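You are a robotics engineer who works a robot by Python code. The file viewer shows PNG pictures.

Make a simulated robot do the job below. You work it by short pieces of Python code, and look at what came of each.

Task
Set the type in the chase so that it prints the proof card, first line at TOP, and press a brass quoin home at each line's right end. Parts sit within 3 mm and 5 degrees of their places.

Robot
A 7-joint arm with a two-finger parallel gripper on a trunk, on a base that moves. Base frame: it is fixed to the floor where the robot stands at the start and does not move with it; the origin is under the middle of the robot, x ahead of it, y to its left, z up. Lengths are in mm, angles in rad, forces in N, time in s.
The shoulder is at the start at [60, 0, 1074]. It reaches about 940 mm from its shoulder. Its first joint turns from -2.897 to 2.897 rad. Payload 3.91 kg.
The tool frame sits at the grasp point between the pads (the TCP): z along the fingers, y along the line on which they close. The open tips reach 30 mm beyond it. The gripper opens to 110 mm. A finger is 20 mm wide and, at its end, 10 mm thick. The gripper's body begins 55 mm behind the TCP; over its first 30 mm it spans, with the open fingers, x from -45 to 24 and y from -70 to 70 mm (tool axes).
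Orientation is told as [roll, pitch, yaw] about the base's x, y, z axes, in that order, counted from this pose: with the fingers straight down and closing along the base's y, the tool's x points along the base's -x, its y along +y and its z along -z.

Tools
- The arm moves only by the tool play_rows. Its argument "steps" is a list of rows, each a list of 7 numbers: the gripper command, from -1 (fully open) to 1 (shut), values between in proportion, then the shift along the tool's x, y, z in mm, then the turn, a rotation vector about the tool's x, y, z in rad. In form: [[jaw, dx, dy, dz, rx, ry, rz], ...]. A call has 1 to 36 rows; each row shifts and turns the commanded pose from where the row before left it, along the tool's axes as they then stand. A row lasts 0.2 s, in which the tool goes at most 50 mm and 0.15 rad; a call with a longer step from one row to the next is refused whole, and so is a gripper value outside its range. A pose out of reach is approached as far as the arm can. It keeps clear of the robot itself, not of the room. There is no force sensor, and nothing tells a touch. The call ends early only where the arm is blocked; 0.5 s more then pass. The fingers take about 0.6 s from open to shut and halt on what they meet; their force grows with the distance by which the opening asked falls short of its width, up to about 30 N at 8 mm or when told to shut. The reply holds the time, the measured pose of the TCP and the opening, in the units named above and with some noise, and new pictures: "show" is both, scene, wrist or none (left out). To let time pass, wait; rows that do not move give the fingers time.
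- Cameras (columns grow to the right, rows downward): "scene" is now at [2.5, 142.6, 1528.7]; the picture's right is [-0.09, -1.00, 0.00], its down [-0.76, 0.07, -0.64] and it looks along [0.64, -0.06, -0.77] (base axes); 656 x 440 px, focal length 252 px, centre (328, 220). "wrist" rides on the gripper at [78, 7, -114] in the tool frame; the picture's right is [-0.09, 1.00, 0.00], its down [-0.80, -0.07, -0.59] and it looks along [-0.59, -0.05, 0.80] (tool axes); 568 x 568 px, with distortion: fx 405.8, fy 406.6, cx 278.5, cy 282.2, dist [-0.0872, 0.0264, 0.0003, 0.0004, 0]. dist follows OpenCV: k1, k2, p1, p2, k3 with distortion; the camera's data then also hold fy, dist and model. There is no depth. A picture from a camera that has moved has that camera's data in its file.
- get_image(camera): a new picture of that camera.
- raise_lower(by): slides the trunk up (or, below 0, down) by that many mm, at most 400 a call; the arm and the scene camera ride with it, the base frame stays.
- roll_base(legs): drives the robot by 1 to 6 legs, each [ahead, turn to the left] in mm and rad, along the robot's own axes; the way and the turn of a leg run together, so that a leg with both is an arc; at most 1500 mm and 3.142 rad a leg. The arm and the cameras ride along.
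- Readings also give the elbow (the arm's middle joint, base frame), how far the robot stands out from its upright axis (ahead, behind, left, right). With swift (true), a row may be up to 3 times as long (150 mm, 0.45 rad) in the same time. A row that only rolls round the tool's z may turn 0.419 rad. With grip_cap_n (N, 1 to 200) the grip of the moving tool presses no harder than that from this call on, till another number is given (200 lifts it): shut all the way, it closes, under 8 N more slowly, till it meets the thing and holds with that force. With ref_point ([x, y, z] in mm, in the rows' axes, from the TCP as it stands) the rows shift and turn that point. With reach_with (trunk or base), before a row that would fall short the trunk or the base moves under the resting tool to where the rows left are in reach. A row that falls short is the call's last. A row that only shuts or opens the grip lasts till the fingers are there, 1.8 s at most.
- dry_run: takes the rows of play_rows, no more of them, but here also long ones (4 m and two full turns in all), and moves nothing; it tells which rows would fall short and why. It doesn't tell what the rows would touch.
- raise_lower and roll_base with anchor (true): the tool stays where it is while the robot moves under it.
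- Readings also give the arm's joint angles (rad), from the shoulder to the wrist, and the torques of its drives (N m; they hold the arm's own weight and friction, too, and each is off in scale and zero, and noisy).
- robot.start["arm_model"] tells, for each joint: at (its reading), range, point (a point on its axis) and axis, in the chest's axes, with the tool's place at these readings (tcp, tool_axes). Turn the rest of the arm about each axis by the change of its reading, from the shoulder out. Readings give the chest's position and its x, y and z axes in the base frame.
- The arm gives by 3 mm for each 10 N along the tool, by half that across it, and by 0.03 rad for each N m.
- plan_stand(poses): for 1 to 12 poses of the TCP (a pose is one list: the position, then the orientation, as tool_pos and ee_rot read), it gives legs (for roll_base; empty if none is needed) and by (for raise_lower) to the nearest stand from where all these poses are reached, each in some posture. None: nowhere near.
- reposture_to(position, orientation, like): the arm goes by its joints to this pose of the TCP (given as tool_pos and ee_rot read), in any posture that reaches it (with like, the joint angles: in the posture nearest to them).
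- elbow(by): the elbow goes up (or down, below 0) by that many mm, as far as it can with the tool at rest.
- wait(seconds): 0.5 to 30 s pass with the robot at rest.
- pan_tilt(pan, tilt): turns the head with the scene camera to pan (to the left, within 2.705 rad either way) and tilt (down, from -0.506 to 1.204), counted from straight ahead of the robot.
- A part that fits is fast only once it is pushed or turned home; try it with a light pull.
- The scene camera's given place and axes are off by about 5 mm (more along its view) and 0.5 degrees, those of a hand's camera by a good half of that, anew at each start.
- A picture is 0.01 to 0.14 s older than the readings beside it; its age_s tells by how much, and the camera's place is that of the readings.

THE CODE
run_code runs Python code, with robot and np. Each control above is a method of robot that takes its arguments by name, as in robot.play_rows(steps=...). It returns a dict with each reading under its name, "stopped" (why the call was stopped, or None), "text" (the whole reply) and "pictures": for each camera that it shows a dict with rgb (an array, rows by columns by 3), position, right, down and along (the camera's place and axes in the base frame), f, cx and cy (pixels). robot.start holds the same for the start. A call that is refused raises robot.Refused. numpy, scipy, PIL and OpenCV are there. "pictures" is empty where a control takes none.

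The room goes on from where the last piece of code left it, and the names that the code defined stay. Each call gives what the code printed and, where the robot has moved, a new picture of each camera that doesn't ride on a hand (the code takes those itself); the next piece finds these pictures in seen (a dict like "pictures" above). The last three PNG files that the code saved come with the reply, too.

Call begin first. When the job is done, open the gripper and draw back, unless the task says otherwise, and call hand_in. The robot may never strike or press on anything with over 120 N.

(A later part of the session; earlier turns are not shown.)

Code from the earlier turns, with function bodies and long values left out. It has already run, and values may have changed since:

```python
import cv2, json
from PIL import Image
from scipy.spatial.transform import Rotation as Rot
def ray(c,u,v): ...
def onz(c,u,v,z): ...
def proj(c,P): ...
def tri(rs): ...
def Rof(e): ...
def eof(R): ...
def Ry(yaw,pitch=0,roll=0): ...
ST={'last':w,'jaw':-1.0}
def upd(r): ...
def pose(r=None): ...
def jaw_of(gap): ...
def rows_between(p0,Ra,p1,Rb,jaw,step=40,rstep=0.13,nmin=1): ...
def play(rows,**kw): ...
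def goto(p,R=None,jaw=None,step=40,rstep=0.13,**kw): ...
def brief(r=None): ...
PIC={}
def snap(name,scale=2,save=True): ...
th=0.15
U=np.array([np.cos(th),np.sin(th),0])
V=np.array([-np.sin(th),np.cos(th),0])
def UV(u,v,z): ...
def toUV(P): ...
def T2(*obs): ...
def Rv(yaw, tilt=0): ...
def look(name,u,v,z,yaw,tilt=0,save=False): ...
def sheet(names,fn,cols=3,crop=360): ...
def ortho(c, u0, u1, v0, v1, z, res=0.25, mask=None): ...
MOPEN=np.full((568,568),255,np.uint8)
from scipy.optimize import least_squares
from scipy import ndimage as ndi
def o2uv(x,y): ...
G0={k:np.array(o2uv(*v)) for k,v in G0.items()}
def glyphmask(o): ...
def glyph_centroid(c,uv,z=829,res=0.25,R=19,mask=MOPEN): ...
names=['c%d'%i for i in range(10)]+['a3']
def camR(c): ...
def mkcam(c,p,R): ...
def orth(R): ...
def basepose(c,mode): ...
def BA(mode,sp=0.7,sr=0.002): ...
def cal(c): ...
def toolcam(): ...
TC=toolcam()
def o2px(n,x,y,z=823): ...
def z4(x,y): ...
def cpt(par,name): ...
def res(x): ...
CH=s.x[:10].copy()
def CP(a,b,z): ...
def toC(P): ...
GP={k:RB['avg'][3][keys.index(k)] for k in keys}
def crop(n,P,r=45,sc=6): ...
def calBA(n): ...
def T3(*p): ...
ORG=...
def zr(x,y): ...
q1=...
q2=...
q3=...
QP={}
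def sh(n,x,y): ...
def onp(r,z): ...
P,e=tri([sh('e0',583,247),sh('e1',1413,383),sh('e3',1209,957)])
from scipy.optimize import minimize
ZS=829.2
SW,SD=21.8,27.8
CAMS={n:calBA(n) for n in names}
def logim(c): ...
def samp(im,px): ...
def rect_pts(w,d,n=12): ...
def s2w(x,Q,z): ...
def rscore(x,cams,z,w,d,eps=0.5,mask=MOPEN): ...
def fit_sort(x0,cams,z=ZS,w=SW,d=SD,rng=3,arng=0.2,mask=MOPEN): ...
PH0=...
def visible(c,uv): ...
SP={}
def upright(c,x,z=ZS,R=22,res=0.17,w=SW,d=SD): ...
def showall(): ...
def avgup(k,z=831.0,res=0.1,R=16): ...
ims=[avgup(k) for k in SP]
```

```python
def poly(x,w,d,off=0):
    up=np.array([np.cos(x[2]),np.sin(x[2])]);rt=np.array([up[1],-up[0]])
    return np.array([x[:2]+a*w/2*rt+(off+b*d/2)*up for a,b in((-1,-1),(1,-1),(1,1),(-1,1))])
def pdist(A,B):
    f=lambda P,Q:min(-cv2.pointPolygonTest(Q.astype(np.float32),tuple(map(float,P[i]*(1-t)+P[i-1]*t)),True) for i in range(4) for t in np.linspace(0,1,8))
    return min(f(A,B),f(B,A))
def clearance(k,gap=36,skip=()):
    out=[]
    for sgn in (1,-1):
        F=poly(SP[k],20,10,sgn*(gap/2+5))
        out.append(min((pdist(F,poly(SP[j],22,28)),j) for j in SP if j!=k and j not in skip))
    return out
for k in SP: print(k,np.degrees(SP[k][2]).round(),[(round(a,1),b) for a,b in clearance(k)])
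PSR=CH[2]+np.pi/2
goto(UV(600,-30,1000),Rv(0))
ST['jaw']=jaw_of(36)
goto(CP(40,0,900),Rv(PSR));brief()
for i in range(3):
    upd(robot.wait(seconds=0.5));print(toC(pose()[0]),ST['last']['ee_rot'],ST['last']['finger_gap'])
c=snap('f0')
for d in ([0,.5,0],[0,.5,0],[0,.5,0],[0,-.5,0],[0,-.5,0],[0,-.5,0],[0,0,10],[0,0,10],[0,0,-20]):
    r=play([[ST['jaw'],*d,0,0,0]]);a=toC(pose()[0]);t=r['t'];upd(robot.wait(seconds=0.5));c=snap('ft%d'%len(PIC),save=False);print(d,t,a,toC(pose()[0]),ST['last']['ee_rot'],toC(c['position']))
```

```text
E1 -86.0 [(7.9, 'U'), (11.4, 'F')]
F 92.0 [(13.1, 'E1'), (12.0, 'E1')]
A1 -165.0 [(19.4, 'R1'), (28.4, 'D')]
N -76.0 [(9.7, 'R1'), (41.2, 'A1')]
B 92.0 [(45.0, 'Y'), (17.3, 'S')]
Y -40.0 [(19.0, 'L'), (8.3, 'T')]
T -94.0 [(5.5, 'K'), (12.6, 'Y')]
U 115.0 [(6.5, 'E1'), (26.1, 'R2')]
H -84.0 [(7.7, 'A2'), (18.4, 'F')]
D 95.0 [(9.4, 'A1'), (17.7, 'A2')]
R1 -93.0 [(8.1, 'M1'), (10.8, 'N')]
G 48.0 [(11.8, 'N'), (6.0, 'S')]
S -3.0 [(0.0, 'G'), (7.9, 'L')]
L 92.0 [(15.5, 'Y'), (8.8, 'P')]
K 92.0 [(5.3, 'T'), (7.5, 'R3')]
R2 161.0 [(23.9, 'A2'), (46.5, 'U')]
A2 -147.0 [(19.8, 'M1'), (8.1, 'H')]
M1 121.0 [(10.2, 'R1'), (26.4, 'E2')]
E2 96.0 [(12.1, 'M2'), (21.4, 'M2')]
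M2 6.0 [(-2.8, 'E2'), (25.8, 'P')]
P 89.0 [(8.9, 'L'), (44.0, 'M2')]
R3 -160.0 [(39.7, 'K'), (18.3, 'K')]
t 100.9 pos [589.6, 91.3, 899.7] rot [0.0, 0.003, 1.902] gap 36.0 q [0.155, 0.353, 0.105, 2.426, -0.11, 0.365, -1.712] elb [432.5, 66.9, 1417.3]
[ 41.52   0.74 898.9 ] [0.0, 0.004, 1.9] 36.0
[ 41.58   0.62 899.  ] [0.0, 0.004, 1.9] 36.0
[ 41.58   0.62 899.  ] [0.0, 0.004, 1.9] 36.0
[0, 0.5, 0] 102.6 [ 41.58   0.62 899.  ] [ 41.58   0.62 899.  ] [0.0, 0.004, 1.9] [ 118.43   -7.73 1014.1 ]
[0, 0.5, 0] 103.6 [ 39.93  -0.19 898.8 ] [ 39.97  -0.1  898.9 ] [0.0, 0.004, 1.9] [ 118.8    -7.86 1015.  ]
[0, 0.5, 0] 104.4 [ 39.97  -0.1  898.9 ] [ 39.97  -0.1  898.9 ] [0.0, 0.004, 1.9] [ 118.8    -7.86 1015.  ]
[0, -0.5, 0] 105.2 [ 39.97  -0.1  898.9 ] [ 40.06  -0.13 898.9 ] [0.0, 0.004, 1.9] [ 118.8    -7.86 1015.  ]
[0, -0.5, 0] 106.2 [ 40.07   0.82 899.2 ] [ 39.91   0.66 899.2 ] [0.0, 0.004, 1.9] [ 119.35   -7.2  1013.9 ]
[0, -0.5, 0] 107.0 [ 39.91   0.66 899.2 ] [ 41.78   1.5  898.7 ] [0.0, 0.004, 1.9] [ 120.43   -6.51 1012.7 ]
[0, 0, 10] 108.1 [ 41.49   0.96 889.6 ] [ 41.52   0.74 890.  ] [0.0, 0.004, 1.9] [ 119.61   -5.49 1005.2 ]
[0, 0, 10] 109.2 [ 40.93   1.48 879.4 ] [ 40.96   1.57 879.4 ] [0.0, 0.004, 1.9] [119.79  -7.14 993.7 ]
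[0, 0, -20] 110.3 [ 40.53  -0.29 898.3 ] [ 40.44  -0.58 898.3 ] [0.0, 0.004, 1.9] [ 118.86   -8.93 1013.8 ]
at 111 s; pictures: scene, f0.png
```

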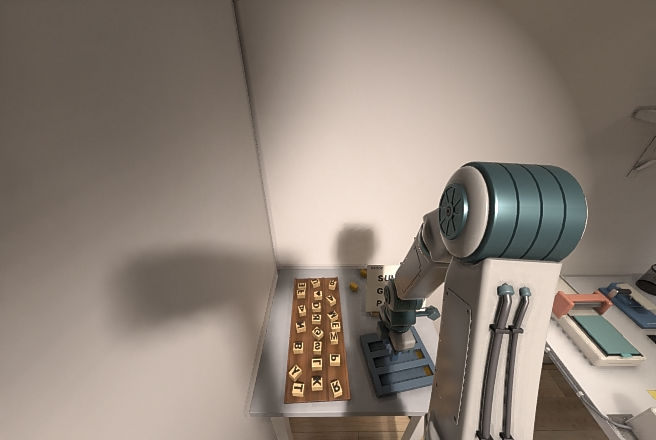

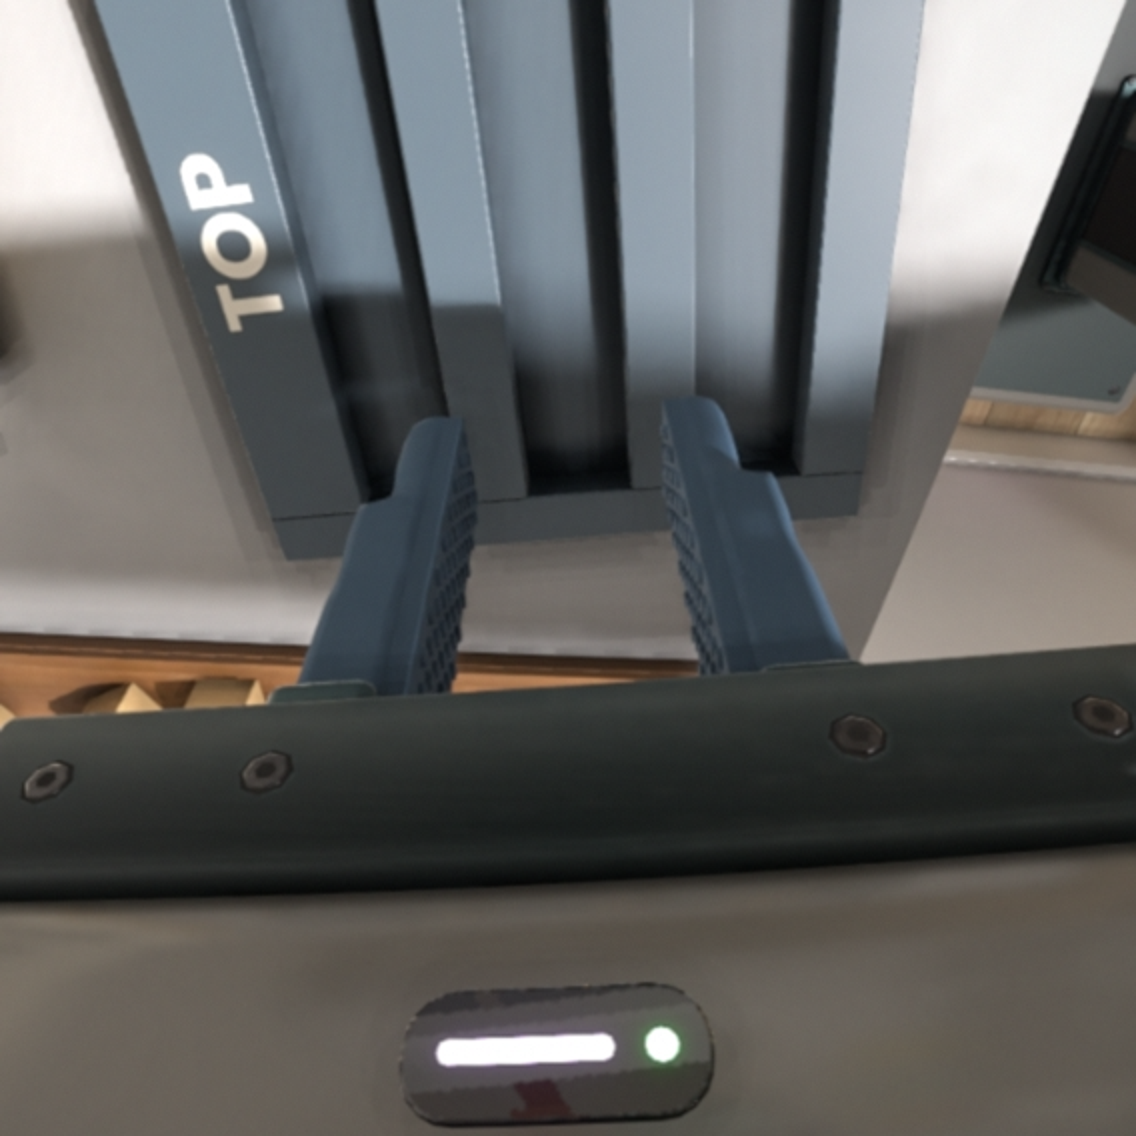

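```python
ZC=CH[3];LCH,WCH,PITCH,END,TOPW,BOTW=CH[4:10]
def CPv(Q):
    Q=np.atleast_2d(Q);u0,v0,ang=CH[:3]
    u=u0+Q[:,0]*np.sin(ang)+Q[:,1]*np.cos(ang);v=v0-Q[:,0]*np.cos(ang)+Q[:,1]*np.sin(ang)
    return u[:,None]*U+v[:,None]*V+Q[:,2:3]*np.array([0,0,1.])
def chase_segs():
    S=[];bt=PITCH+WCH/2+TOPW;bb=-PITCH-WCH/2-BOTW
    for r in (1,0,-1):
        for e in (1,-1):
            b=r*PITCH+e*WCH/2;S.append(((2,b),(LCH-2,b),(0,-e),'rail%d%d'%(r,e)))
        S.append(((0,r*PITCH-12),(0,r*PITCH+12),(1,0),'L'));S.append(((LCH,r*PITCH-12),(LCH,r*PITCH+12),(-1,0),'R'))
    S+=[((-END+2,bt),(LCH+END-2,bt),(0,1),'ot'),((-END+2,bb),(LCH+END-2,bb),(0,-1),'ob'),((-END,bb+2),(-END,bt-2),(-1,0),'ol'),((LCH+END,bb+2),(LCH+END,bt-2),(1,0),'or')]
    return S
def box(c,h):
    return np.array([[c[0]+i*h[0],c[1]+j*h[1],c[2]+k*h[2]] for i in(-1,1) for j in(-1,1) for k in(-1,1)],float)
def hullfill(m,px,val=0):
    px=np.clip(px,-2000,2000)
    cv2.fillConvexPoly(m,cv2.convexHull(np.round(px).astype(np.int32)),val)
def handmask(gap,held=None):
    m=np.full((568,568),255,np.uint8)
    cv2.fillPoly(m,[np.array([[0,356],[280,340],[568,318],[568,568],[0,568]])],0)
    for s in(1,-1):
        hullfill(m,proj(TC,box([0,s*(gap/2+5),10],[11,6.5,21])));hullfill(m,proj(TC,box([0,s*(gap/2+8),-15],[12,10,25])))
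    if held is not None: hullfill(m,proj(TC,held))
    m=cv2.erode(m,np.ones((7,7),np.uint8));m[:4]=0;m[:,:4]=0;m[:,-4:]=0
    return m
PLACED=[]  # (name,a,b,halfwidth)
def track(c0,gap,held=None,draw=None,verbose=False):
    c=cal(c0);m=handmask(gap,held)
    for nm,a,b,hw in PLACED: hullfill(m,proj(c,CPv(box([a,b,825],[hw+2,15.3,11]))))
    g=np.log(cv2.GaussianBlur(c0['rgb'].astype(np.float32).mean(2),(0,0),0.7)+12)
    Q=[];N=[];T=[]
    for p,q,n,tag in chase_segs():
        k=int(np.hypot(q[0]-p[0],q[1]-p[1])/3)+1
        for t in np.linspace(0,1,k): Q.append([p[0]+t*(q[0]-p[0]),p[1]+t*(q[1]-p[1]),ZC]);N.append([*n,0]);T.append(tag)
    Q=np.array(Q);N=np.array(N,float);T=np.array(T);W=CPv(Q);W2=CPv(Q+N*.5);W3=CPv(Q+np.cross(N,[0,0,1])*.5)
    p0=c['position'];Rc=camR(c);piv=p0+Rc[:,2]*0
    def cam(x): return mkcam(c,p0+x[:3],Rot.from_rotvec(x[3:]*1e-3).as_matrix()@Rc)
    x=np.zeros(6)
    for rng in (7,3.5,2.5):
        cc=cam(x);px=proj(cc,W);tg=proj(cc,W3)-px;tg/=np.linalg.norm(tg,axis=1)[:,None];nn=np.c_[-tg[:,1],tg[:,0]];nn*=np.sign(((proj(cc,W2)-px)*nn).sum(1))[:,None]
        D=W-cc['position'];ok=np.hypot(D@cc['right'],D@cc['down'])<D@cc['along']
        for s in(-4,0,4):
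            pp=px+nn*s;ok&=ndi.map_coordinates(m,[pp[:,1],pp[:,0]],order=0,cval=0)>0
        ts=np.arange(-rng-1,rng+1.01,.25)
        prof=0
        for o in(-2,-1,0,1,2):
            pp=px[:,None]+nn[:,None]*ts[None,:,None]+tg[:,None]*o
            prof=prof+ndi.map_coordinates(g,[pp[...,1],pp[...,0]],order=1,mode='nearest')/5
        gr=(prof[:,8:]-prof[:,:-8])/2;tt=ts[4:-4]
        outer=np.char.startswith(T,'o')
        G=np.where(outer[:,None],np.abs(gr),-gr)
        i=G.argmax(1);st=G.max(1);ok&=(st>0.035)&(i>0)&(i<len(tt)-1)
        i=np.clip(i,1,len(tt)-2);ar=np.arange(len(i));den=G[ar,i-1]-2*G[ar,i]+G[ar,i+1]
        off=tt[i]+.25*.5*(G[ar,i-1]-G[ar,i+1])/np.where(np.abs(den)<1e-9,-1e-9,den)
        tgt=(px+nn*off[:,None])[ok];Wk=W[ok];nk=nn[ok]
        def res(x):
            e=((proj(cam(x),Wk)-tgt)*nk).sum(1)/0.5
            e=np.sign(e)*np.sqrt(np.log1p(e*e))*0.6
            return np.r_[e,x[:3]/[1.0,1.0,0.7],x[3:]/2.5]
        x=least_squares(res,x).x
    cc=cam(x);e=((proj(cc,Wk)-tgt)*nk).sum(1)
    if verbose: print('n',ok.sum(),'mad',np.median(abs(e)).round(2),'x',x,{t:(int((T[ok]==t).sum()),float(np.median(e[T[ok]==t]).round(2))) for t in sorted(set(T[ok]))})
    Rt=camR(cc)@camR(TC).T;pt=cc['position']-Rt@TC['position']
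    if draw:
        im=cv2.resize(c0['rgb'],None,fx=2,fy=2,interpolation=cv2.INTER_CUBIC)
        for p in proj(cc,W)[ok]: cv2.circle(im,tuple(np.round(p*2+.5).astype(int)),1,(255,0,0),-1)
        Image.fromarray(im[:740]).save(draw)
    return pt,Rt,cc,dict(n=int(ok.sum()),mad=float(np.median(abs(e))),x=x)
for n in ['f0']+[k for k in PIC if k.startswith('ft')]:
    pt,Rt,cc,inf=track(PIC[n],36,draw='t.png' if n=='f0' else None,verbose=n=='f0')
    print(n,'vis',toC(pt+Rt[:,2]*45),np.round(eof(Rt),4).tolist(),'read',toC(np.array(PIC[n]['tool_pos'])),inf['n'],round(inf['mad'],2))
```

```text
n 290 mad 0.34 x [-0.01  0.03 -0.82  1.9  -2.99 -1.68] {np.str_('L'): (9, -0.01), np.str_('ob'): (35, -0.45), np.str_('ol'): (18, -0.03), np.str_('ot'): (35, -0.37), np.str_('rail-1-1'): (33, 0.1), np.str_('rail-11'): (26, 0.48), np.str_('rail0-1'): (37, -1.06), np.str_('rail01'): (35, -0.19), np.str_('rail1-1'): (28, -0.04), np.str_('rail11'): (34, -0.25)}
f0 vis [ 41.12   0.68 853.7 ] [-0.0035, 0.0026, 1.8976] read [ 41.58   0.62 899.  ] 290 0.34
ft27 vis [ 41.09   0.67 853.71] [-0.0037, 0.0026, 1.8977] read [ 41.58   0.62 899.  ] 289 0.34
ft28 vis [ 40.81  -0.28 853.63] [-0.0034, 0.0032, 1.8977] read [ 39.97  -0.1  898.9 ] 288 0.29
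ft29 vis [ 40.83  -0.27 853.63] [-0.0034, 0.003, 1.8977] read [ 39.97  -0.1  898.9 ] 286 0.29
ft30 vis [ 40.84  -0.26 853.62] [-0.0032, 0.0032, 1.8975] read [ 40.06  -0.13 898.9 ] 287 0.3
ft31 vis [ 40.98   0.86 853.55] [-0.0027, 0.0028, 1.8969] read [ 39.91   0.66 899.2 ] 289 0.3
ft32 vis [ 41.27   1.96 853.47] [-0.0032, 0.001, 1.8973] read [ 41.78   1.5  898.7 ] 281 0.3
ft33 vis [ 40.89   1.35 843.74] [-0.0029, 0.0024, 1.8976] read [ 41.52   0.74 890.  ] 286 0.24
ft34 vis [ 40.84   1.36 833.03] [-0.0024, 0.0015, 1.8976] read [ 40.96   1.57 879.4 ] 282 0.28
ft35 vis [ 40.57   0.27 853.32] [-0.0039, 0.0022, 1.8975] read [ 40.44  -0.58 898.3 ] 287 0.29
at 111 s; pictures: t.png
```

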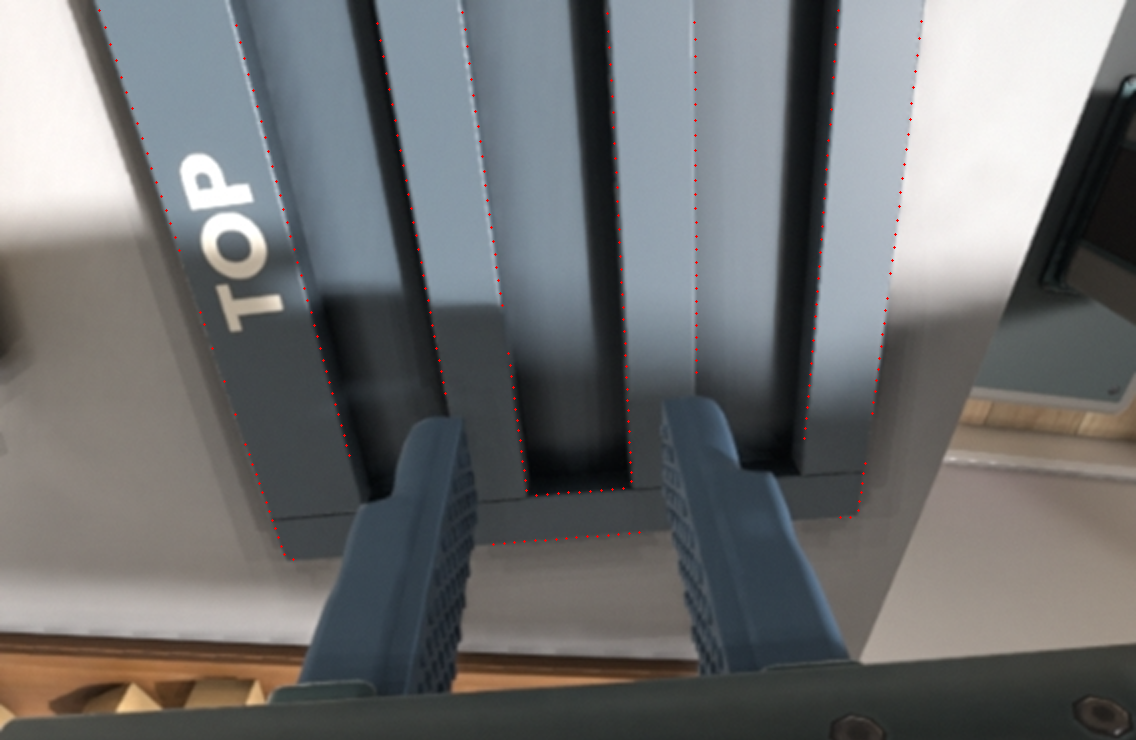

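```python
def grid(x,y,z,s=12):
    a=[np.linspace(l,h,max(2,int((h-l)/s)+1)) for l,h in (x,y,z)]
    return np.stack(np.meshgrid(*a),-1).reshape(-1,3)
def handpts(gap):
    cyl=np.array([[46*np.cos(t),46*np.sin(t),z] for t in np.linspace(0,6.28,16) for z in np.arange(-110,-260,-15)])
    g=gap/2
    return np.r_[grid((-24,24),(-60,60),(-120,-55)),grid((-45,-24),(-28,28),(-115,-58)),grid((58,102),(-12,26),(-142,-100)),cyl,grid((-12,12),(-g-18,g+18),(-55,0)),grid((-10,10),(-g-10,g+10),(0,30))]
WALLU,WALLV=980,372
def clear(p,R,gap):
    q=toUV(p+handpts(gap)@R.T)
    # card: from (758,815) to (819,976) in (u,z), v in [-160,43]
    a=np.array([758,815.]);d=np.array([61,161.]);t=np.clip(((q[:,[0,2]]-a)@d)/(d@d),0,1)
    duz=np.linalg.norm(q[:,[0,2]]-a-t[:,None]*d,axis=1);dv=np.maximum(0,np.maximum(q[:,1]-43,-160-q[:,1]))
    return dict(card=np.hypot(duz,dv).min()-2,back=WALLU-q[:,0].max(),left=WALLV-q[:,1].max())
CMD={'p':pose()[0],'R':pose()[1]}
def gap_cmd(): return (1-ST['jaw'])*55
def run(rows,**kw):
    for r in rows:
        CMD['p']=CMD['p']+CMD['R']@np.array(r[1:4]);CMD['R']=CMD['R']@Rot.from_rotvec(r[4:7]).as_matrix()
    r=play(rows,**kw)
    if r['stopped']:
        CMD['p'],CMD['R']=pose();raise RuntimeError('stopped: '+r['text'])
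    return r
def path(wps,step=40,rstep=0.14,margin=8,**kw):
    p,R=CMD['p'],CMD['R'];rows=[]
    for p1,R1 in wps:
        if R1 is None:R1=R
        rr=rows_between(p,R,np.array(p1,float),R1,ST['jaw'],step,rstep);rows+=rr
        rv=Rot.from_matrix(R.T@R1).as_rotvec()
        for t in np.linspace(0,1,len(rr)+1)[1:]:
            cl=clear(p+(p1-p)*t,R@Rot.from_rotvec(rv*t).as_matrix(),max(gap_cmd(),30))
            if min(cl.values())<margin: raise RuntimeError('too close %s at %s'%(cl,toUV(p+(p1-p)*t)))
        p,R=np.array(p1,float),R1
    return run(rows,**kw)
def yaw_now():
    y=eof(CMD['R'])[2]-th
    ref=-ST['last']['joint angles'][6]+0.1
    return y+2*np.pi*np.round((ref-y)/(2*np.pi))
def turn_wps(p0,p1,y0,y1):
    n=int(np.ceil(abs(y1-y0)/1.2)) or 1
    return [(p0+(p1-p0)*i/n,Rv(y0+(y1-y0)*i/n)) for i in range(1,n+1)]
def err():
    p,R=pose();return np.r_[toUV(p-CMD['p']),Rot.from_matrix(R@CMD['R'].T).as_rotvec()*1e3]
def grip(gap,n=2,**kw):
    ST['jaw']=jaw_of(gap);return run([[ST['jaw'],0,0,0,0,0,0]]*n,**kw)
def settle(t=0.5): return upd(robot.wait(seconds=t))
HUB=(640,165)
def hover_sort(k,psi,z=885):
    x=SP[k];y0=yaw_now();p0=CMD['p'].copy();p0[2]=max(p0[2],905)
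    hub=UV(*HUB,905);tgt=UV(*x[:2],905)
    w=[(p0,None)]+turn_wps(p0,hub,y0,psi)+[(tgt,None),(UV(*x[:2],z),None)]
    path(w);settle()
psi=SP['R3'][2]+np.pi/2
print(yaw_now(),psi)
grip(38)
hover_sort('R3',psi);brief();print(err())
c=snap('h_R3');cc=cal(c)
x,sc=fit_sort(SP['R3'],[cc],rng=1.5,arng=0,mask=handmask(38));print(x-SP['R3'],sc)
Image.fromarray(upright(cc,x,R=30,res=0.1)).save('z.png')
```

```text
1.75 -1.2268625706224188
t 118.2 pos [497.5, 227.8, 887.6] rot [0.002, 0.002, -1.081] gap 38.3 q [-0.96, 0.38, -0.538, 2.559, 0.668, 0.314, 1.033] elb [358.3, 209.6, 1413.3]
[ 0.87 -0.4   2.6   2.71 -0.82 -4.14]
[-0.44 -0.14 -0.  ] 22.129318237304688
at 118 s; pictures: scene, h_R3.png, z.png
```

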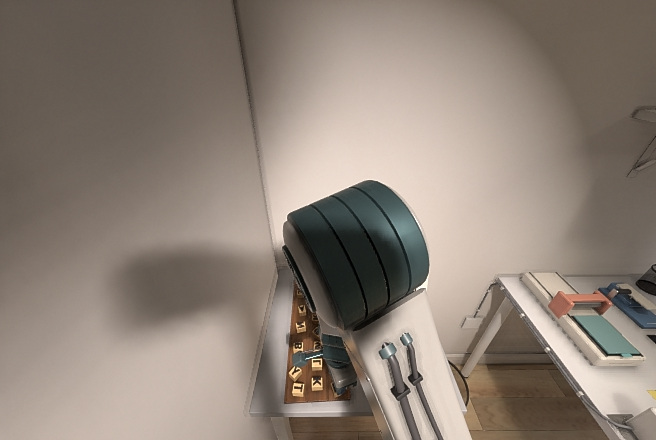

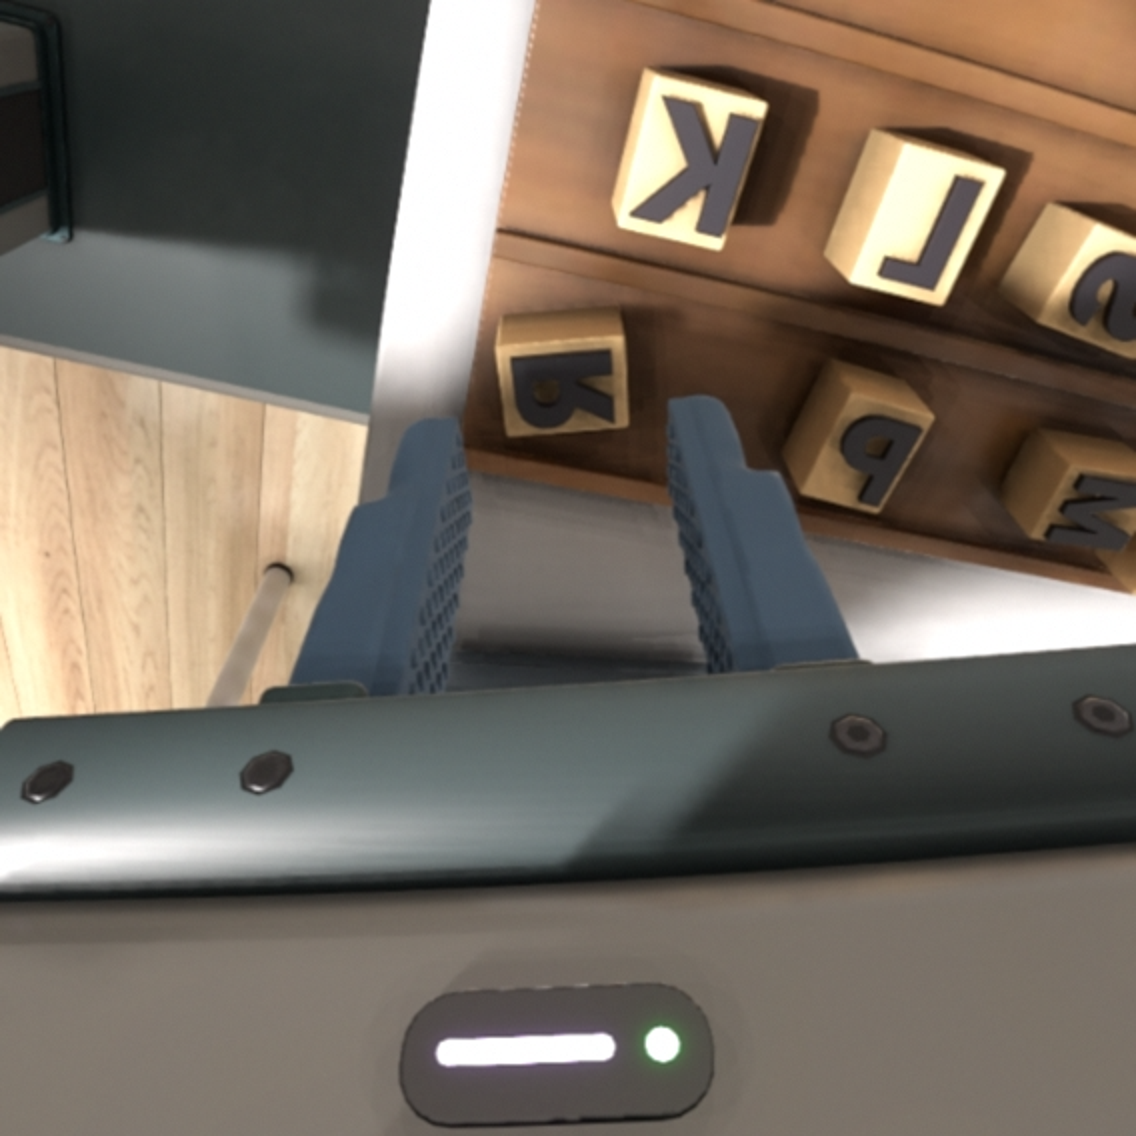

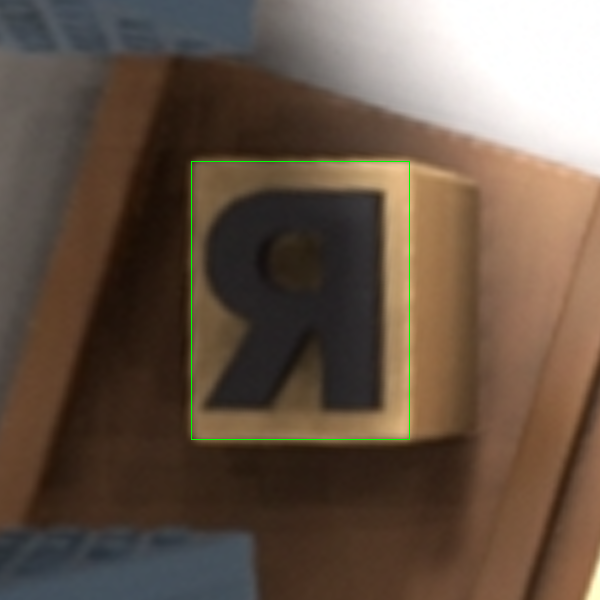

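```python
path([(UV(580,160,930),None)])
r=upd(robot.roll_base(legs=[[-45,0]]));print(r['text'])
CMD['p'],CMD['R']=pose()
upd(robot.pan_tilt(pan=0.0,tilt=0.85))
path([(UV(*SP['R3'][:2],905),Rv(psi)),(UV(*SP['R3'][:2],880),Rv(psi))]);settle();brief();print(err())
c=snap('h_R3');cc=cal(c)
x,sc=fit_sort(SP['R3'],[cc],rng=3,arng=0,mask=handmask(38));print(x-SP['R3'],sc)
for k in ('K','L','P'):
    x2,sc=fit_sort(SP[k],[cc],rng=3,arng=0,mask=handmask(38));print(k,x2-SP[k],sc)
Image.fromarray(upright(cc,x,R=30,res=0.1)).save('z.png')
```

```text
t: 120.4
tool_pos: [506.7, 238.7, 930.9]
ee_rot: [0.003, 0.001, -1.078]
finger_gap: 38.3
joint angles: [-1.079, 0.368, -0.744, 2.379, 0.497, 0.539, 1.157]
joint torques: [-0.15, -8.18, -1.8, -2.37, -0.03, 0.05, 0.08]
elbow: [298.4, 203.9, 1416.8]
trunk travel left (down, up): [-519.0, 91.0]
robot x, y, heading: [159.3, 47.7, 0.142]
stands out: [430.0, 253.0, 258.0, 258.0]
chest position: [160.0, 50.1, 1073.7]
chest axes: [[0.9896, 0.1438, 0.0002], [-0.1438, 0.9896, -0.0001], [-0.0002, 0.0001, 1.0]]
head pan, tilt: [0.0, 0.602]
t 122.9 pos [496.5, 227.2, 880.9] rot [0.001, 0.0, -1.078] gap 38.3 q [-0.899, 0.464, -0.559, 2.44, 0.689, 0.382, 0.96] elb [335.4, 219.9, 1397.6]
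[-0.21 -0.84  0.9   0.47 -0.88 -1.14]
[ 0.1  0.3 -0. ] 19.637531280517578
K [-0.24 -0.05 -0.  ] 23.28983497619629
L [-0.28  0.26  0.01] 24.933767318725586
P [0.08 0.51 0.01] 12.965229034423828
at 123 s; pictures: scene, h_R3.png, z.png
```

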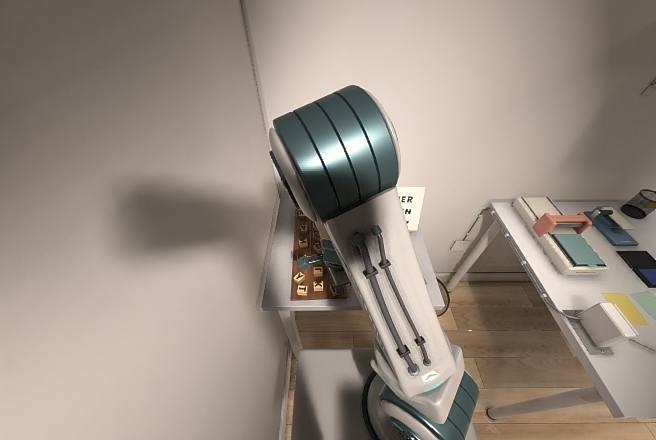

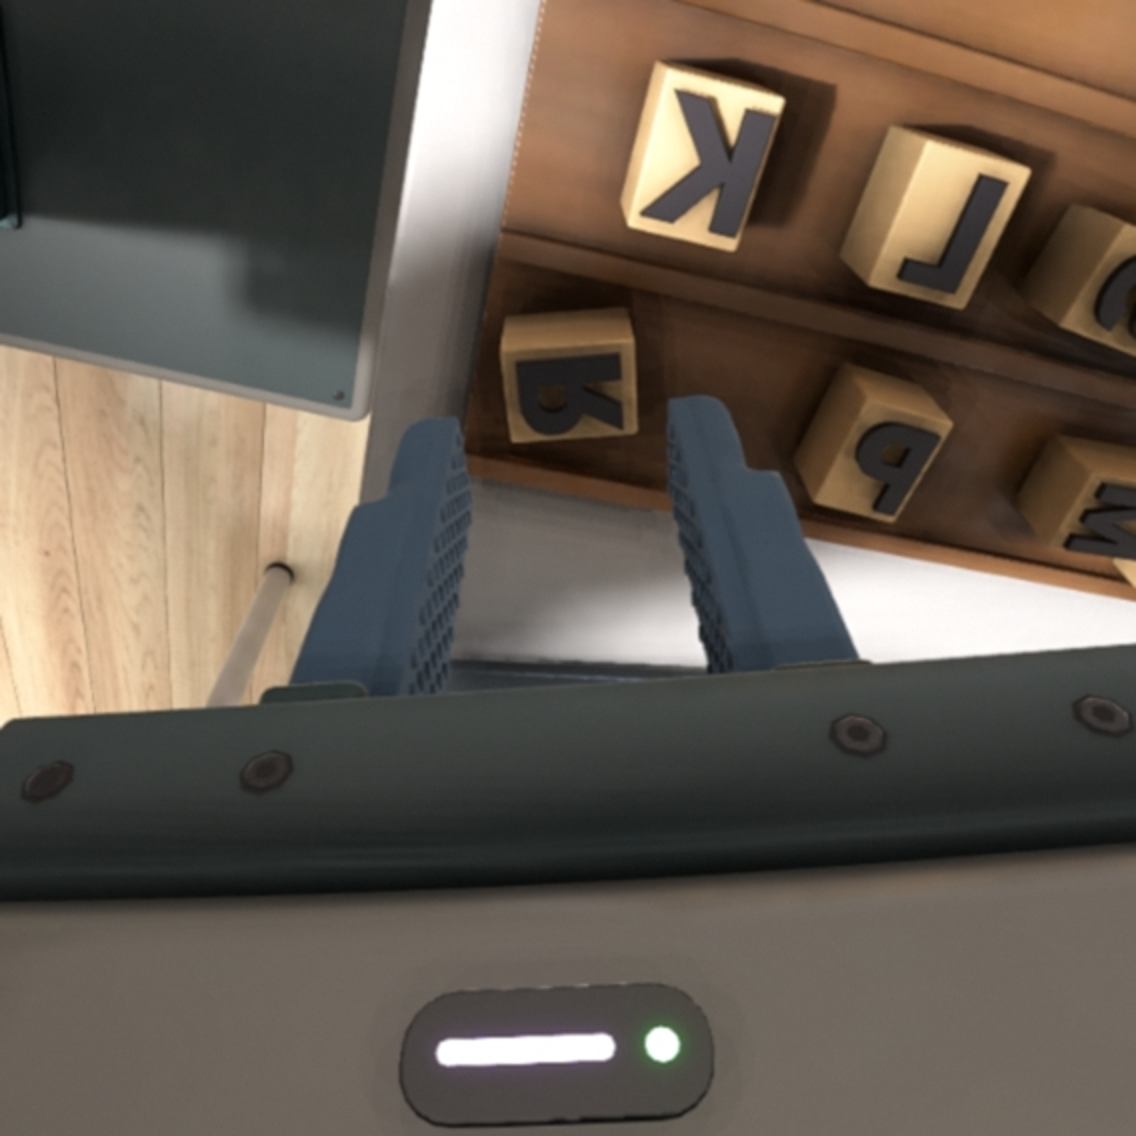

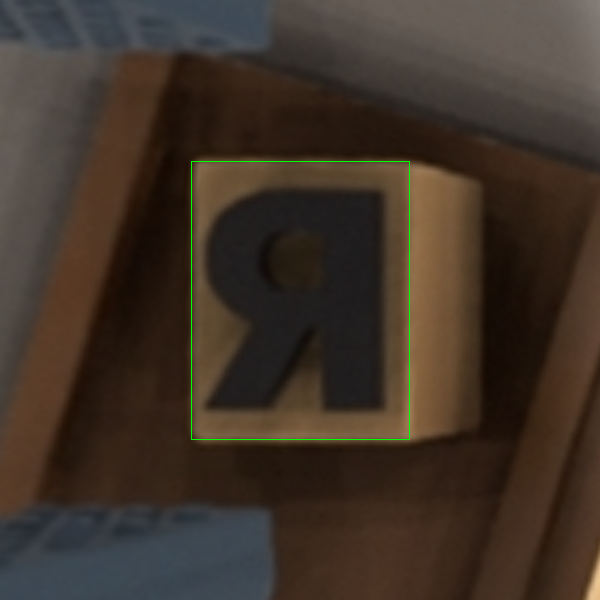

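```python
ZG=847.5
path([(UV(*SP['R3'][:2],ZG),None)],step=12);settle();print(err());c=snap('g0',save=False)
r=grip(0,n=3,grip_cap_n=15);settle();brief();print(err());c=snap('g1',save=False)
path([(CMD['p']+[0,0,58],None)],step=20);settle();brief();c=snap('g2',save=False)
Image.fromarray(np.hstack([cv2.resize(PIC[n]['rgb'][150:330,200:370],None,fx=4,fy=4,interpolation=cv2.INTER_CUBIC) for n in('g0','g1','g2')])).save('z.png')
```

```text
[-2.08 -1.87  0.9   0.41  1.35 -3.14]
t 126.1 pos [494.8, 226.2, 848.2] rot [-0.001, 0.001, -1.08] gap 27.0 q [-0.77, 0.541, -0.405, 2.44, 0.813, 0.283, 0.846] elb [367.3, 228.7, 1381.3]
[-2.04 -1.58  0.7   0.41  1.35 -3.14]
t 127.7 pos [494.0, 228.1, 904.3] rot [-0.002, 0.001, -1.08] gap 27.0 q [-0.997, 0.403, -0.658, 2.436, 0.588, 0.447, 1.059] elb [315.1, 210.4, 1412.2]
at 128 s; pictures: scene
```

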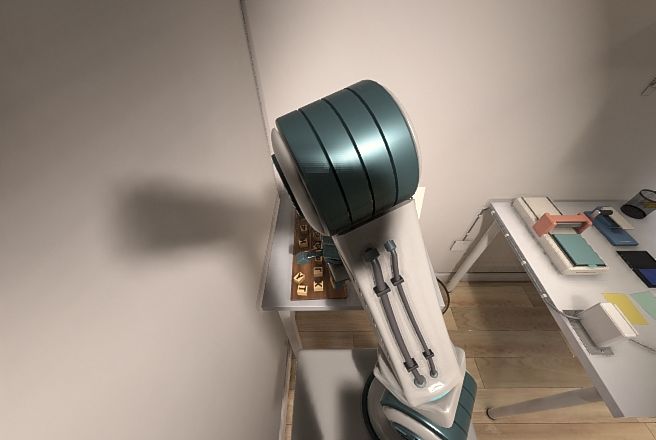

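View /workdir/runs/start0/z.png

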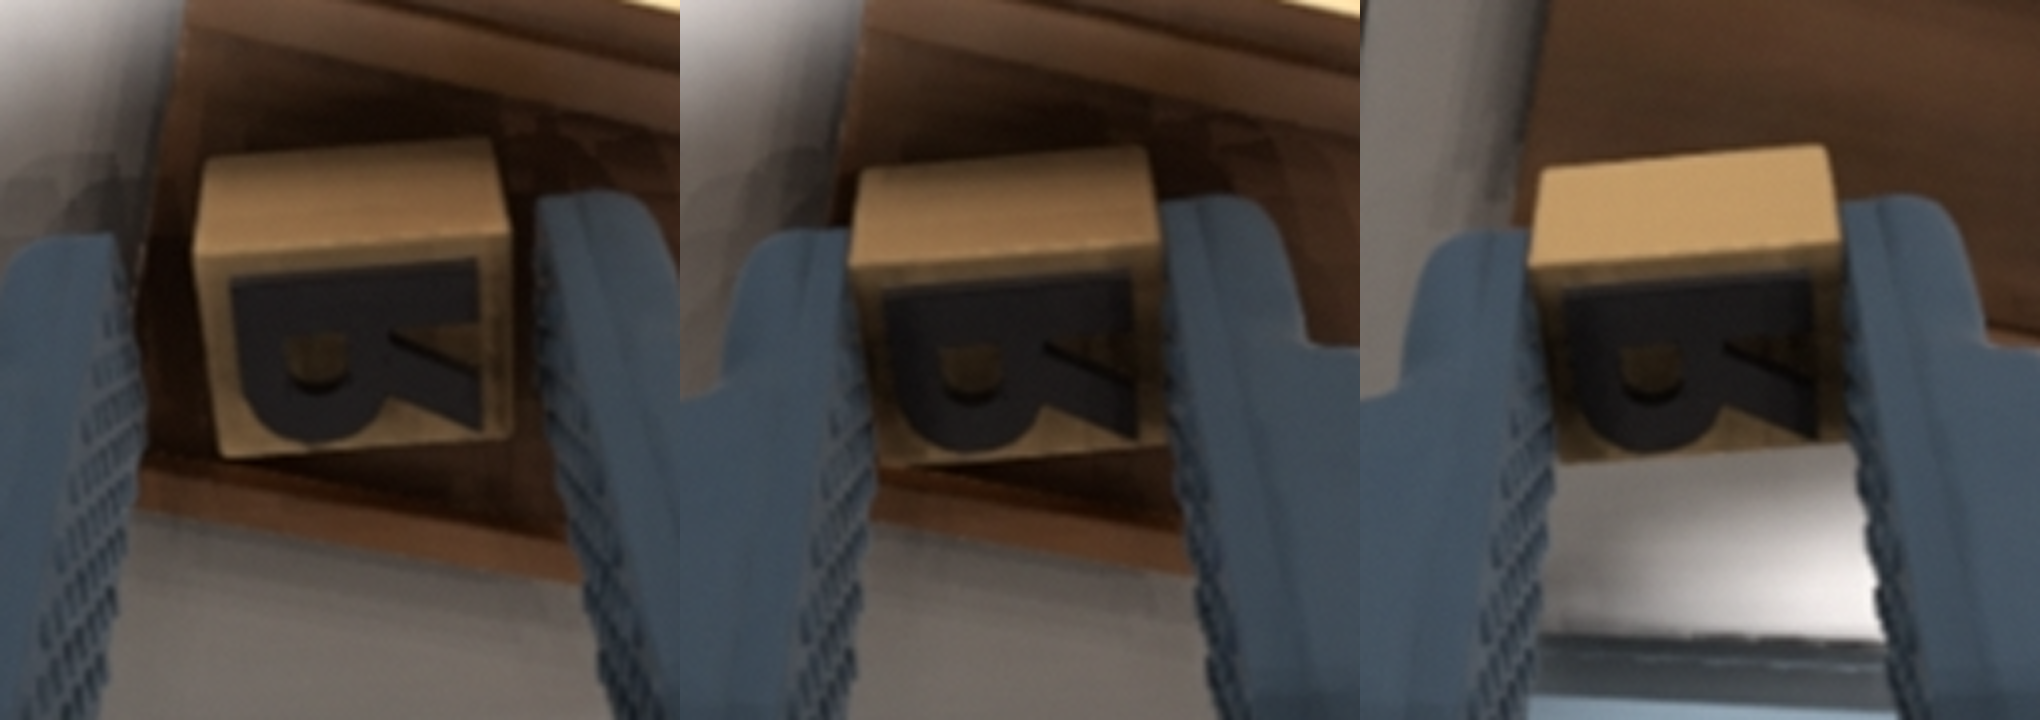

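```python
def p4(x,y): return 200+(x%680+.5)/4-.5,150+(y+.5)/4-.5
for zt in (18,19,20):
    print(zt,[onz(TC,*p4(*p),zt) for p in [(1529,268),(1841,243),(1562,463),(1846,442)]])
xn=onz(TC,*p4(1685,255),19)[0]
for p in [(1543,169),(1827,145)]:
    o,d=ray(TC,*p4(*p));print(o+d*(xn-o[0])/d[0])
for p in [(1529,232),(1846,203)]:
    print('tip',onz(TC,*p4(*p),30))
# tray floor height from stereo of ridge foot / wood grain
def zscan(ns,u0,u1,v0,v1,zs):
    out=[]
    for z in zs:
        A=[ortho(CAMS[n],u0,u1,v0,v1,z,0.3).astype(np.float32).mean(2) for n in ns]
        A=[cv2.GaussianBlur(a,(0,0),1.5)-cv2.GaussianBlur(a,(0,0),8) for a in A]
        out.append(np.corrcoef(A[0].ravel(),A[1].ravel())[0,1])
    return np.round(out,2)
zs=np.arange(798,810,1.);print(zs)
print(zscan(['c4','c6'],588,612,240,280,zs));print(zscan(['c3','c7'],655,682,240,280,zs));print(zscan(['c4','c6'],550,578,135,172,zs))
```

```text
18 [array([ 11.3 , -13.37,  18.  ]), array([11.22, 14.11, 18.  ]), array([ -9.58, -13.2 ,  18.  ]), array([-9.65, 13.93, 18.  ])]
19 [array([ 10.79, -13.52,  19.  ]), array([10.72, 14.18, 19.  ]), array([-10.25, -13.34,  19.  ]), array([-10.33,  13.99,  19.  ])]
20 [array([ 10.28, -13.67,  20.  ]), array([10.21, 14.25, 20.  ]), array([-10.92, -13.49,  20.  ]), array([-11.  ,  14.06,  20.  ])]
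[ 10.78 -13.68  40.24]
[10.78 14.6  40.18]
tip [  8.98 -14.59  30.  ]
tip [ 9.24 15.53 30.  ]
[798. 799. 800. 801. 802. 803. 804. 805. 806. 807. 808. 809.]
[-0.15 -0.16 -0.15 -0.13 -0.07  0.01  0.14  0.3   0.49  0.69  0.86  0.95]
[0.02 0.05 0.1  0.16 0.23 0.32 0.42 0.53 0.65 0.78 0.89 0.96]
[0.21 0.23 0.25 0.27 0.3  0.33 0.35 0.38 0.4  0.41 0.41 0.41]
at 128 s; pictures: none, as the robot has not moved
```

```python
zs=np.arange(798,818,1.);print(zs)
print(zscan(['c4','c6'],588,612,248,272,zs));print(zscan(['c3','c7'],660,682,248,272,zs));print(zscan(['c4','c6'],555,578,142,165,zs));print(zscan(['c2','c8'],790,815,248,272,zs))
print(zscan(['c4','c6'],588,612,222,245,zs))
im=np.hstack([cv2.resize(PIC['e0']['rgb'][20:200,320:420],None,fx=6,fy=6,interpolation=cv2.INTER_CUBIC),cv2.resize(PIC['e1']['rgb'][100:280,320:420],None,fx=6,fy=6,interpolation=cv2.INTER_CUBIC)])
Image.fromarray((255*(im/255.)**0.7).astype(np.uint8)).save('z.png')
```

```text
[798. 799. 800. 801. 802. 803. 804. 805. 806. 807. 808. 809. 810. 811. 812. 813. 814. 815. 816. 817.]
[-0.17 -0.15 -0.13 -0.08 -0.01  0.09  0.21  0.36  0.53  0.71  0.86  0.95  0.97  0.89  0.76  0.59  0.42  0.26  0.13  0.04]
[0.23 0.33 0.45 0.57 0.66 0.71 0.75 0.8  0.85 0.9  0.94 0.98 0.98 0.97 0.93 0.88 0.82 0.74 0.66 0.57]
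[ 0.27  0.27  0.26  0.25  0.23  0.2   0.17  0.14  0.1   0.06  0.03 -0.   -0.03 -0.05 -0.06 -0.06 -0.05 -0.03 -0.02 -0.01]
[0.17 0.21 0.25 0.29 0.34 0.39 0.46 0.55 0.66 0.77 0.86 0.92 0.91 0.83 0.72 0.58 0.46 0.35 0.26 0.18]
[ 0.38  0.4   0.36  0.2  -0.05 -0.29 -0.42 -0.43 -0.36 -0.27 -0.17 -0.05  0.09  0.19  0.21  0.11 -0.04 -0.19 -0.31 -0.4 ]
at 128 s; pictures: z.png
```

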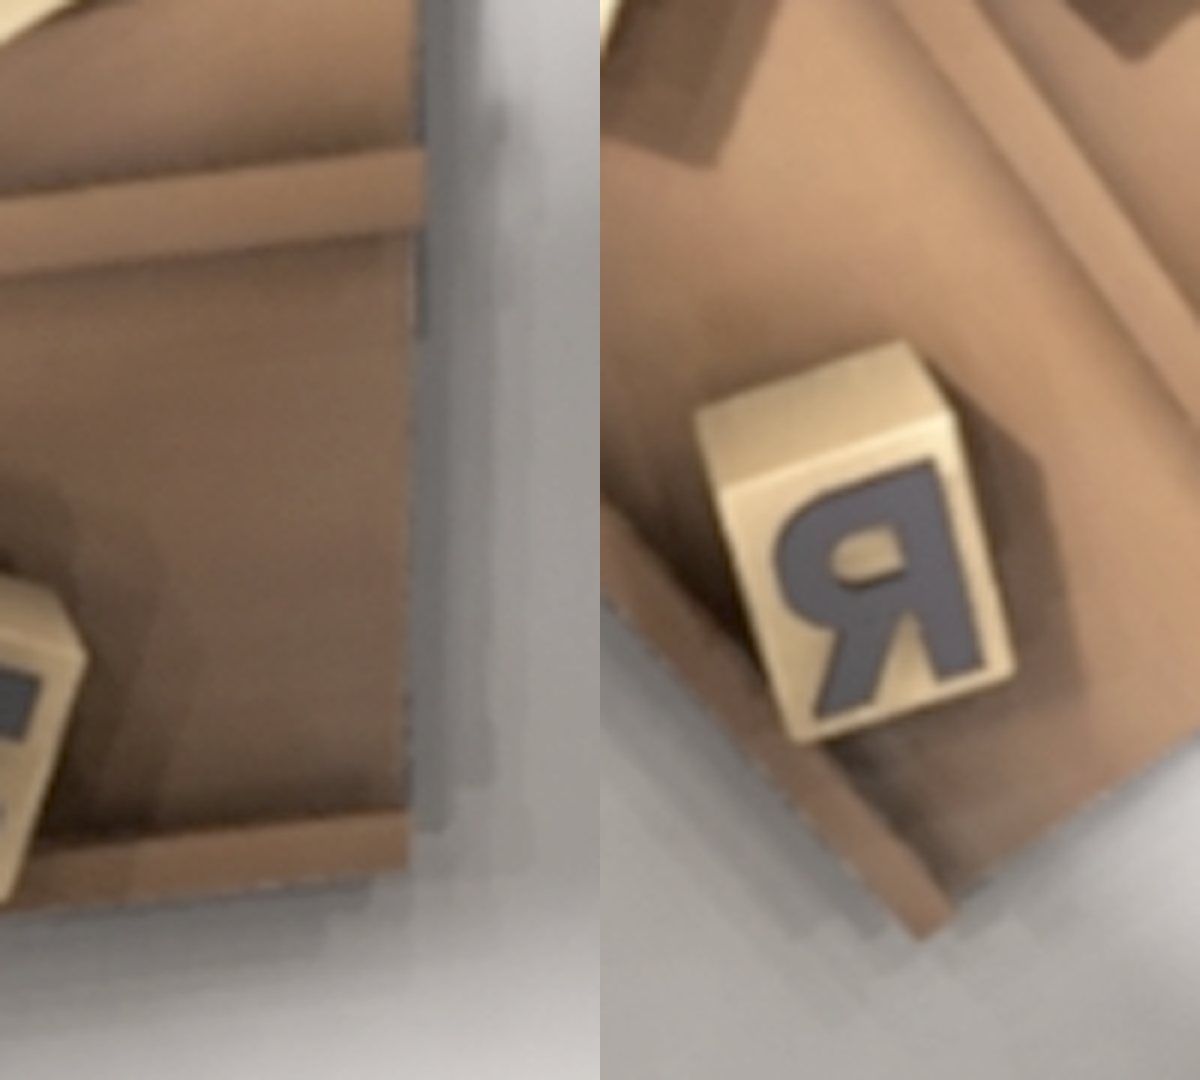

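```python
def r6(n,x,y):
    return ray(cal(PIC[n]),320+(x%600+.5)/6-.5,(20 if n=='e0' else 100)+(y+.5)/6-.5)
P,e=tri([r6('e0',408,864),r6('e1',920,941),ray(cal(PIC['a3']),222.5,269.5)]);print('ridge top corner',toUV(P),e)
for z in (800,803,806,809,812):
    print(z,'floor edge e0',onp(r6('e0',408,500),z),onp(r6('e0',410,700),z),'e1',onp(r6('e1',1100,805),z),'a3',onp(ray(cal(PIC['a3']),250,265.6),z))
A=[ortho(cal(PIC[n]),890,945,120,230,z,0.2) for z in(803,809) for n in ('e0','e1','a3')]
Image.fromarray((255*(np.vstack([np.hstack(A[:3]),np.hstack(A[3:])])/255.)**.7).astype(np.uint8)).save('z.png')
```

```text
ridge top corner [924.32 131.68 811.89] [0.14224790373603463, 0.5303892541846957, 0.44279889089258806]
800 floor edge e0 [925.38 161.34 800.  ] [926.63 143.12 800.  ] e1 [929.86 155.7  800.  ] a3 [930.02 157.37 800.  ]
803 floor edge e0 [924.65 162.03 803.  ] [925.88 144.06 803.  ] e1 [927.86 155.97 803.  ] a3 [928.02 157.79 803.  ]
806 floor edge e0 [923.91 162.73 806.  ] [925.13 144.99 806.  ] e1 [925.86 156.25 806.  ] a3 [926.02 158.21 806.  ]
809 floor edge e0 [923.18 163.43 809.  ] [924.38 145.93 809.  ] e1 [923.86 156.52 809.  ] a3 [924.03 158.63 809.  ]
812 floor edge e0 [922.45 164.13 812.  ] [923.63 146.86 812.  ] e1 [921.86 156.79 812.  ] a3 [922.03 159.05 812.  ]
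at 128 s; pictures: z.png
```

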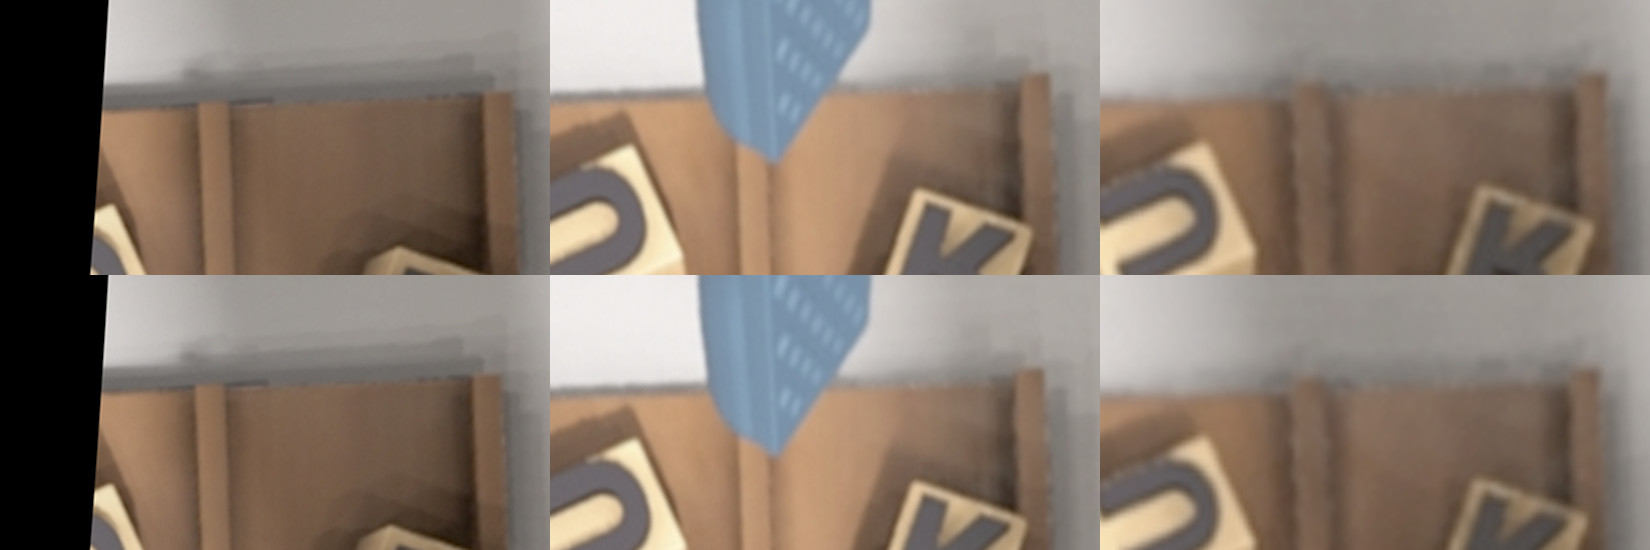

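```python
SH=20.8
HELD=dict(x=0.2,y=0.35,z=19.2,w=21.6,d=27.8,h=SH)
def heldbox(m=0): 
    H=HELD;return box([H['x'],H['y'],H['z']+H['h']/2],[H['w']/2+m,H['d']/2+m,H['h']/2+m])
def foot(pt,Rt): return toC(pt+Rt@np.array([HELD['x'],HELD['y'],HELD['z']+HELD['h']]))
def over_chase(a,b,psi,z=900):
    p0=CMD['p'].copy();p0[2]=max(p0[2],905);hub=UV(*HUB,905)
    path([(p0,None)]+turn_wps(p0,hub,yaw_now(),yaw_now())+turn_wps(hub,CP(a,b,905),yaw_now(),psi)+[(CP(a,b,z),None)]);settle()
def measure(name='m',draw=None,verbose=False,held=True):
    c=snap(name,save=False);gap=ST['last']['finger_gap']
    pt,Rt,cc,inf=track(c,gap,heldbox(2) if held else None,draw=draw,verbose=verbose);c['cc']=cc;c['pt']=pt;c['Rt']=Rt
    f=foot(pt,Rt);yaw=(eof(Rt)[2]-th-CH[2])%np.pi-np.pi/2
    return f,yaw,inf,pt,Rt
def zoomhand(name,fn='z.png',lines=True):
    c=PIC[name];sc=4;x0,y0=130,60
    im=(255*(cv2.resize(c['rgb'][y0:350,x0:440],None,fx=sc,fy=sc,interpolation=cv2.INTER_CUBIC)/255.)**0.7).astype(np.uint8)
    f=lambda p:tuple(np.round((p-[x0,y0]+.5)*sc-.5).astype(int))
    if lines:
        for p in proj(TC,heldbox()): cv2.circle(im,f(p),3,(0,255,0),-1)
        if 'cc' in c:
            for r in(1,0,-1):
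                for e in(1,-1):
                    for p in proj(c['cc'],CPv([[a,r*PITCH+e*WCH/2,ZC] for a in np.linspace(0,LCH,31)])): cv2.circle(im,f(p),2,(255,0,0),-1)
    if fn: Image.fromarray(im).save(fn)
    return im
over_chase(14,PITCH,PSR)
path([(CP(14,PITCH,862),None)],step=15);settle();brief();print(err())
f,yaw,inf,pt,Rt=measure(verbose=True);print(f,yaw,eof(Rt));zoomhand('m')
```

```text
t 135.8 pos [626.2, 132.3, 860.9] rot [-0.002, -0.002, 1.901] gap 27.0 q [0.042, 0.578, 0.093, 2.159, -0.124, 0.412, -1.609] elb [457.0, 84.7, 1371.1]
[ 1.29 -0.26 -1.1   2.54 -1.24  0.31]
n 182 mad 0.5 x [-0.24  1.55 -0.94  1.76  2.15 -2.85] {np.str_('L'): (15, 0.28), np.str_('ol'): (25, 0.21), np.str_('ot'): (20, -0.34), np.str_('rail-1-1'): (12, 0.41), np.str_('rail-11'): (20, 0.57), np.str_('rail0-1'): (27, 1.05), np.str_('rail01'): (24, 0.01), np.str_('rail1-1'): (19, -1.48), np.str_('rail11'): (20, -0.71)}
[ 13.24  47.62 819.84] -0.002298469945085424 [ 0.  -0.   1.9]
at 136 s; pictures: scene, z.png
```

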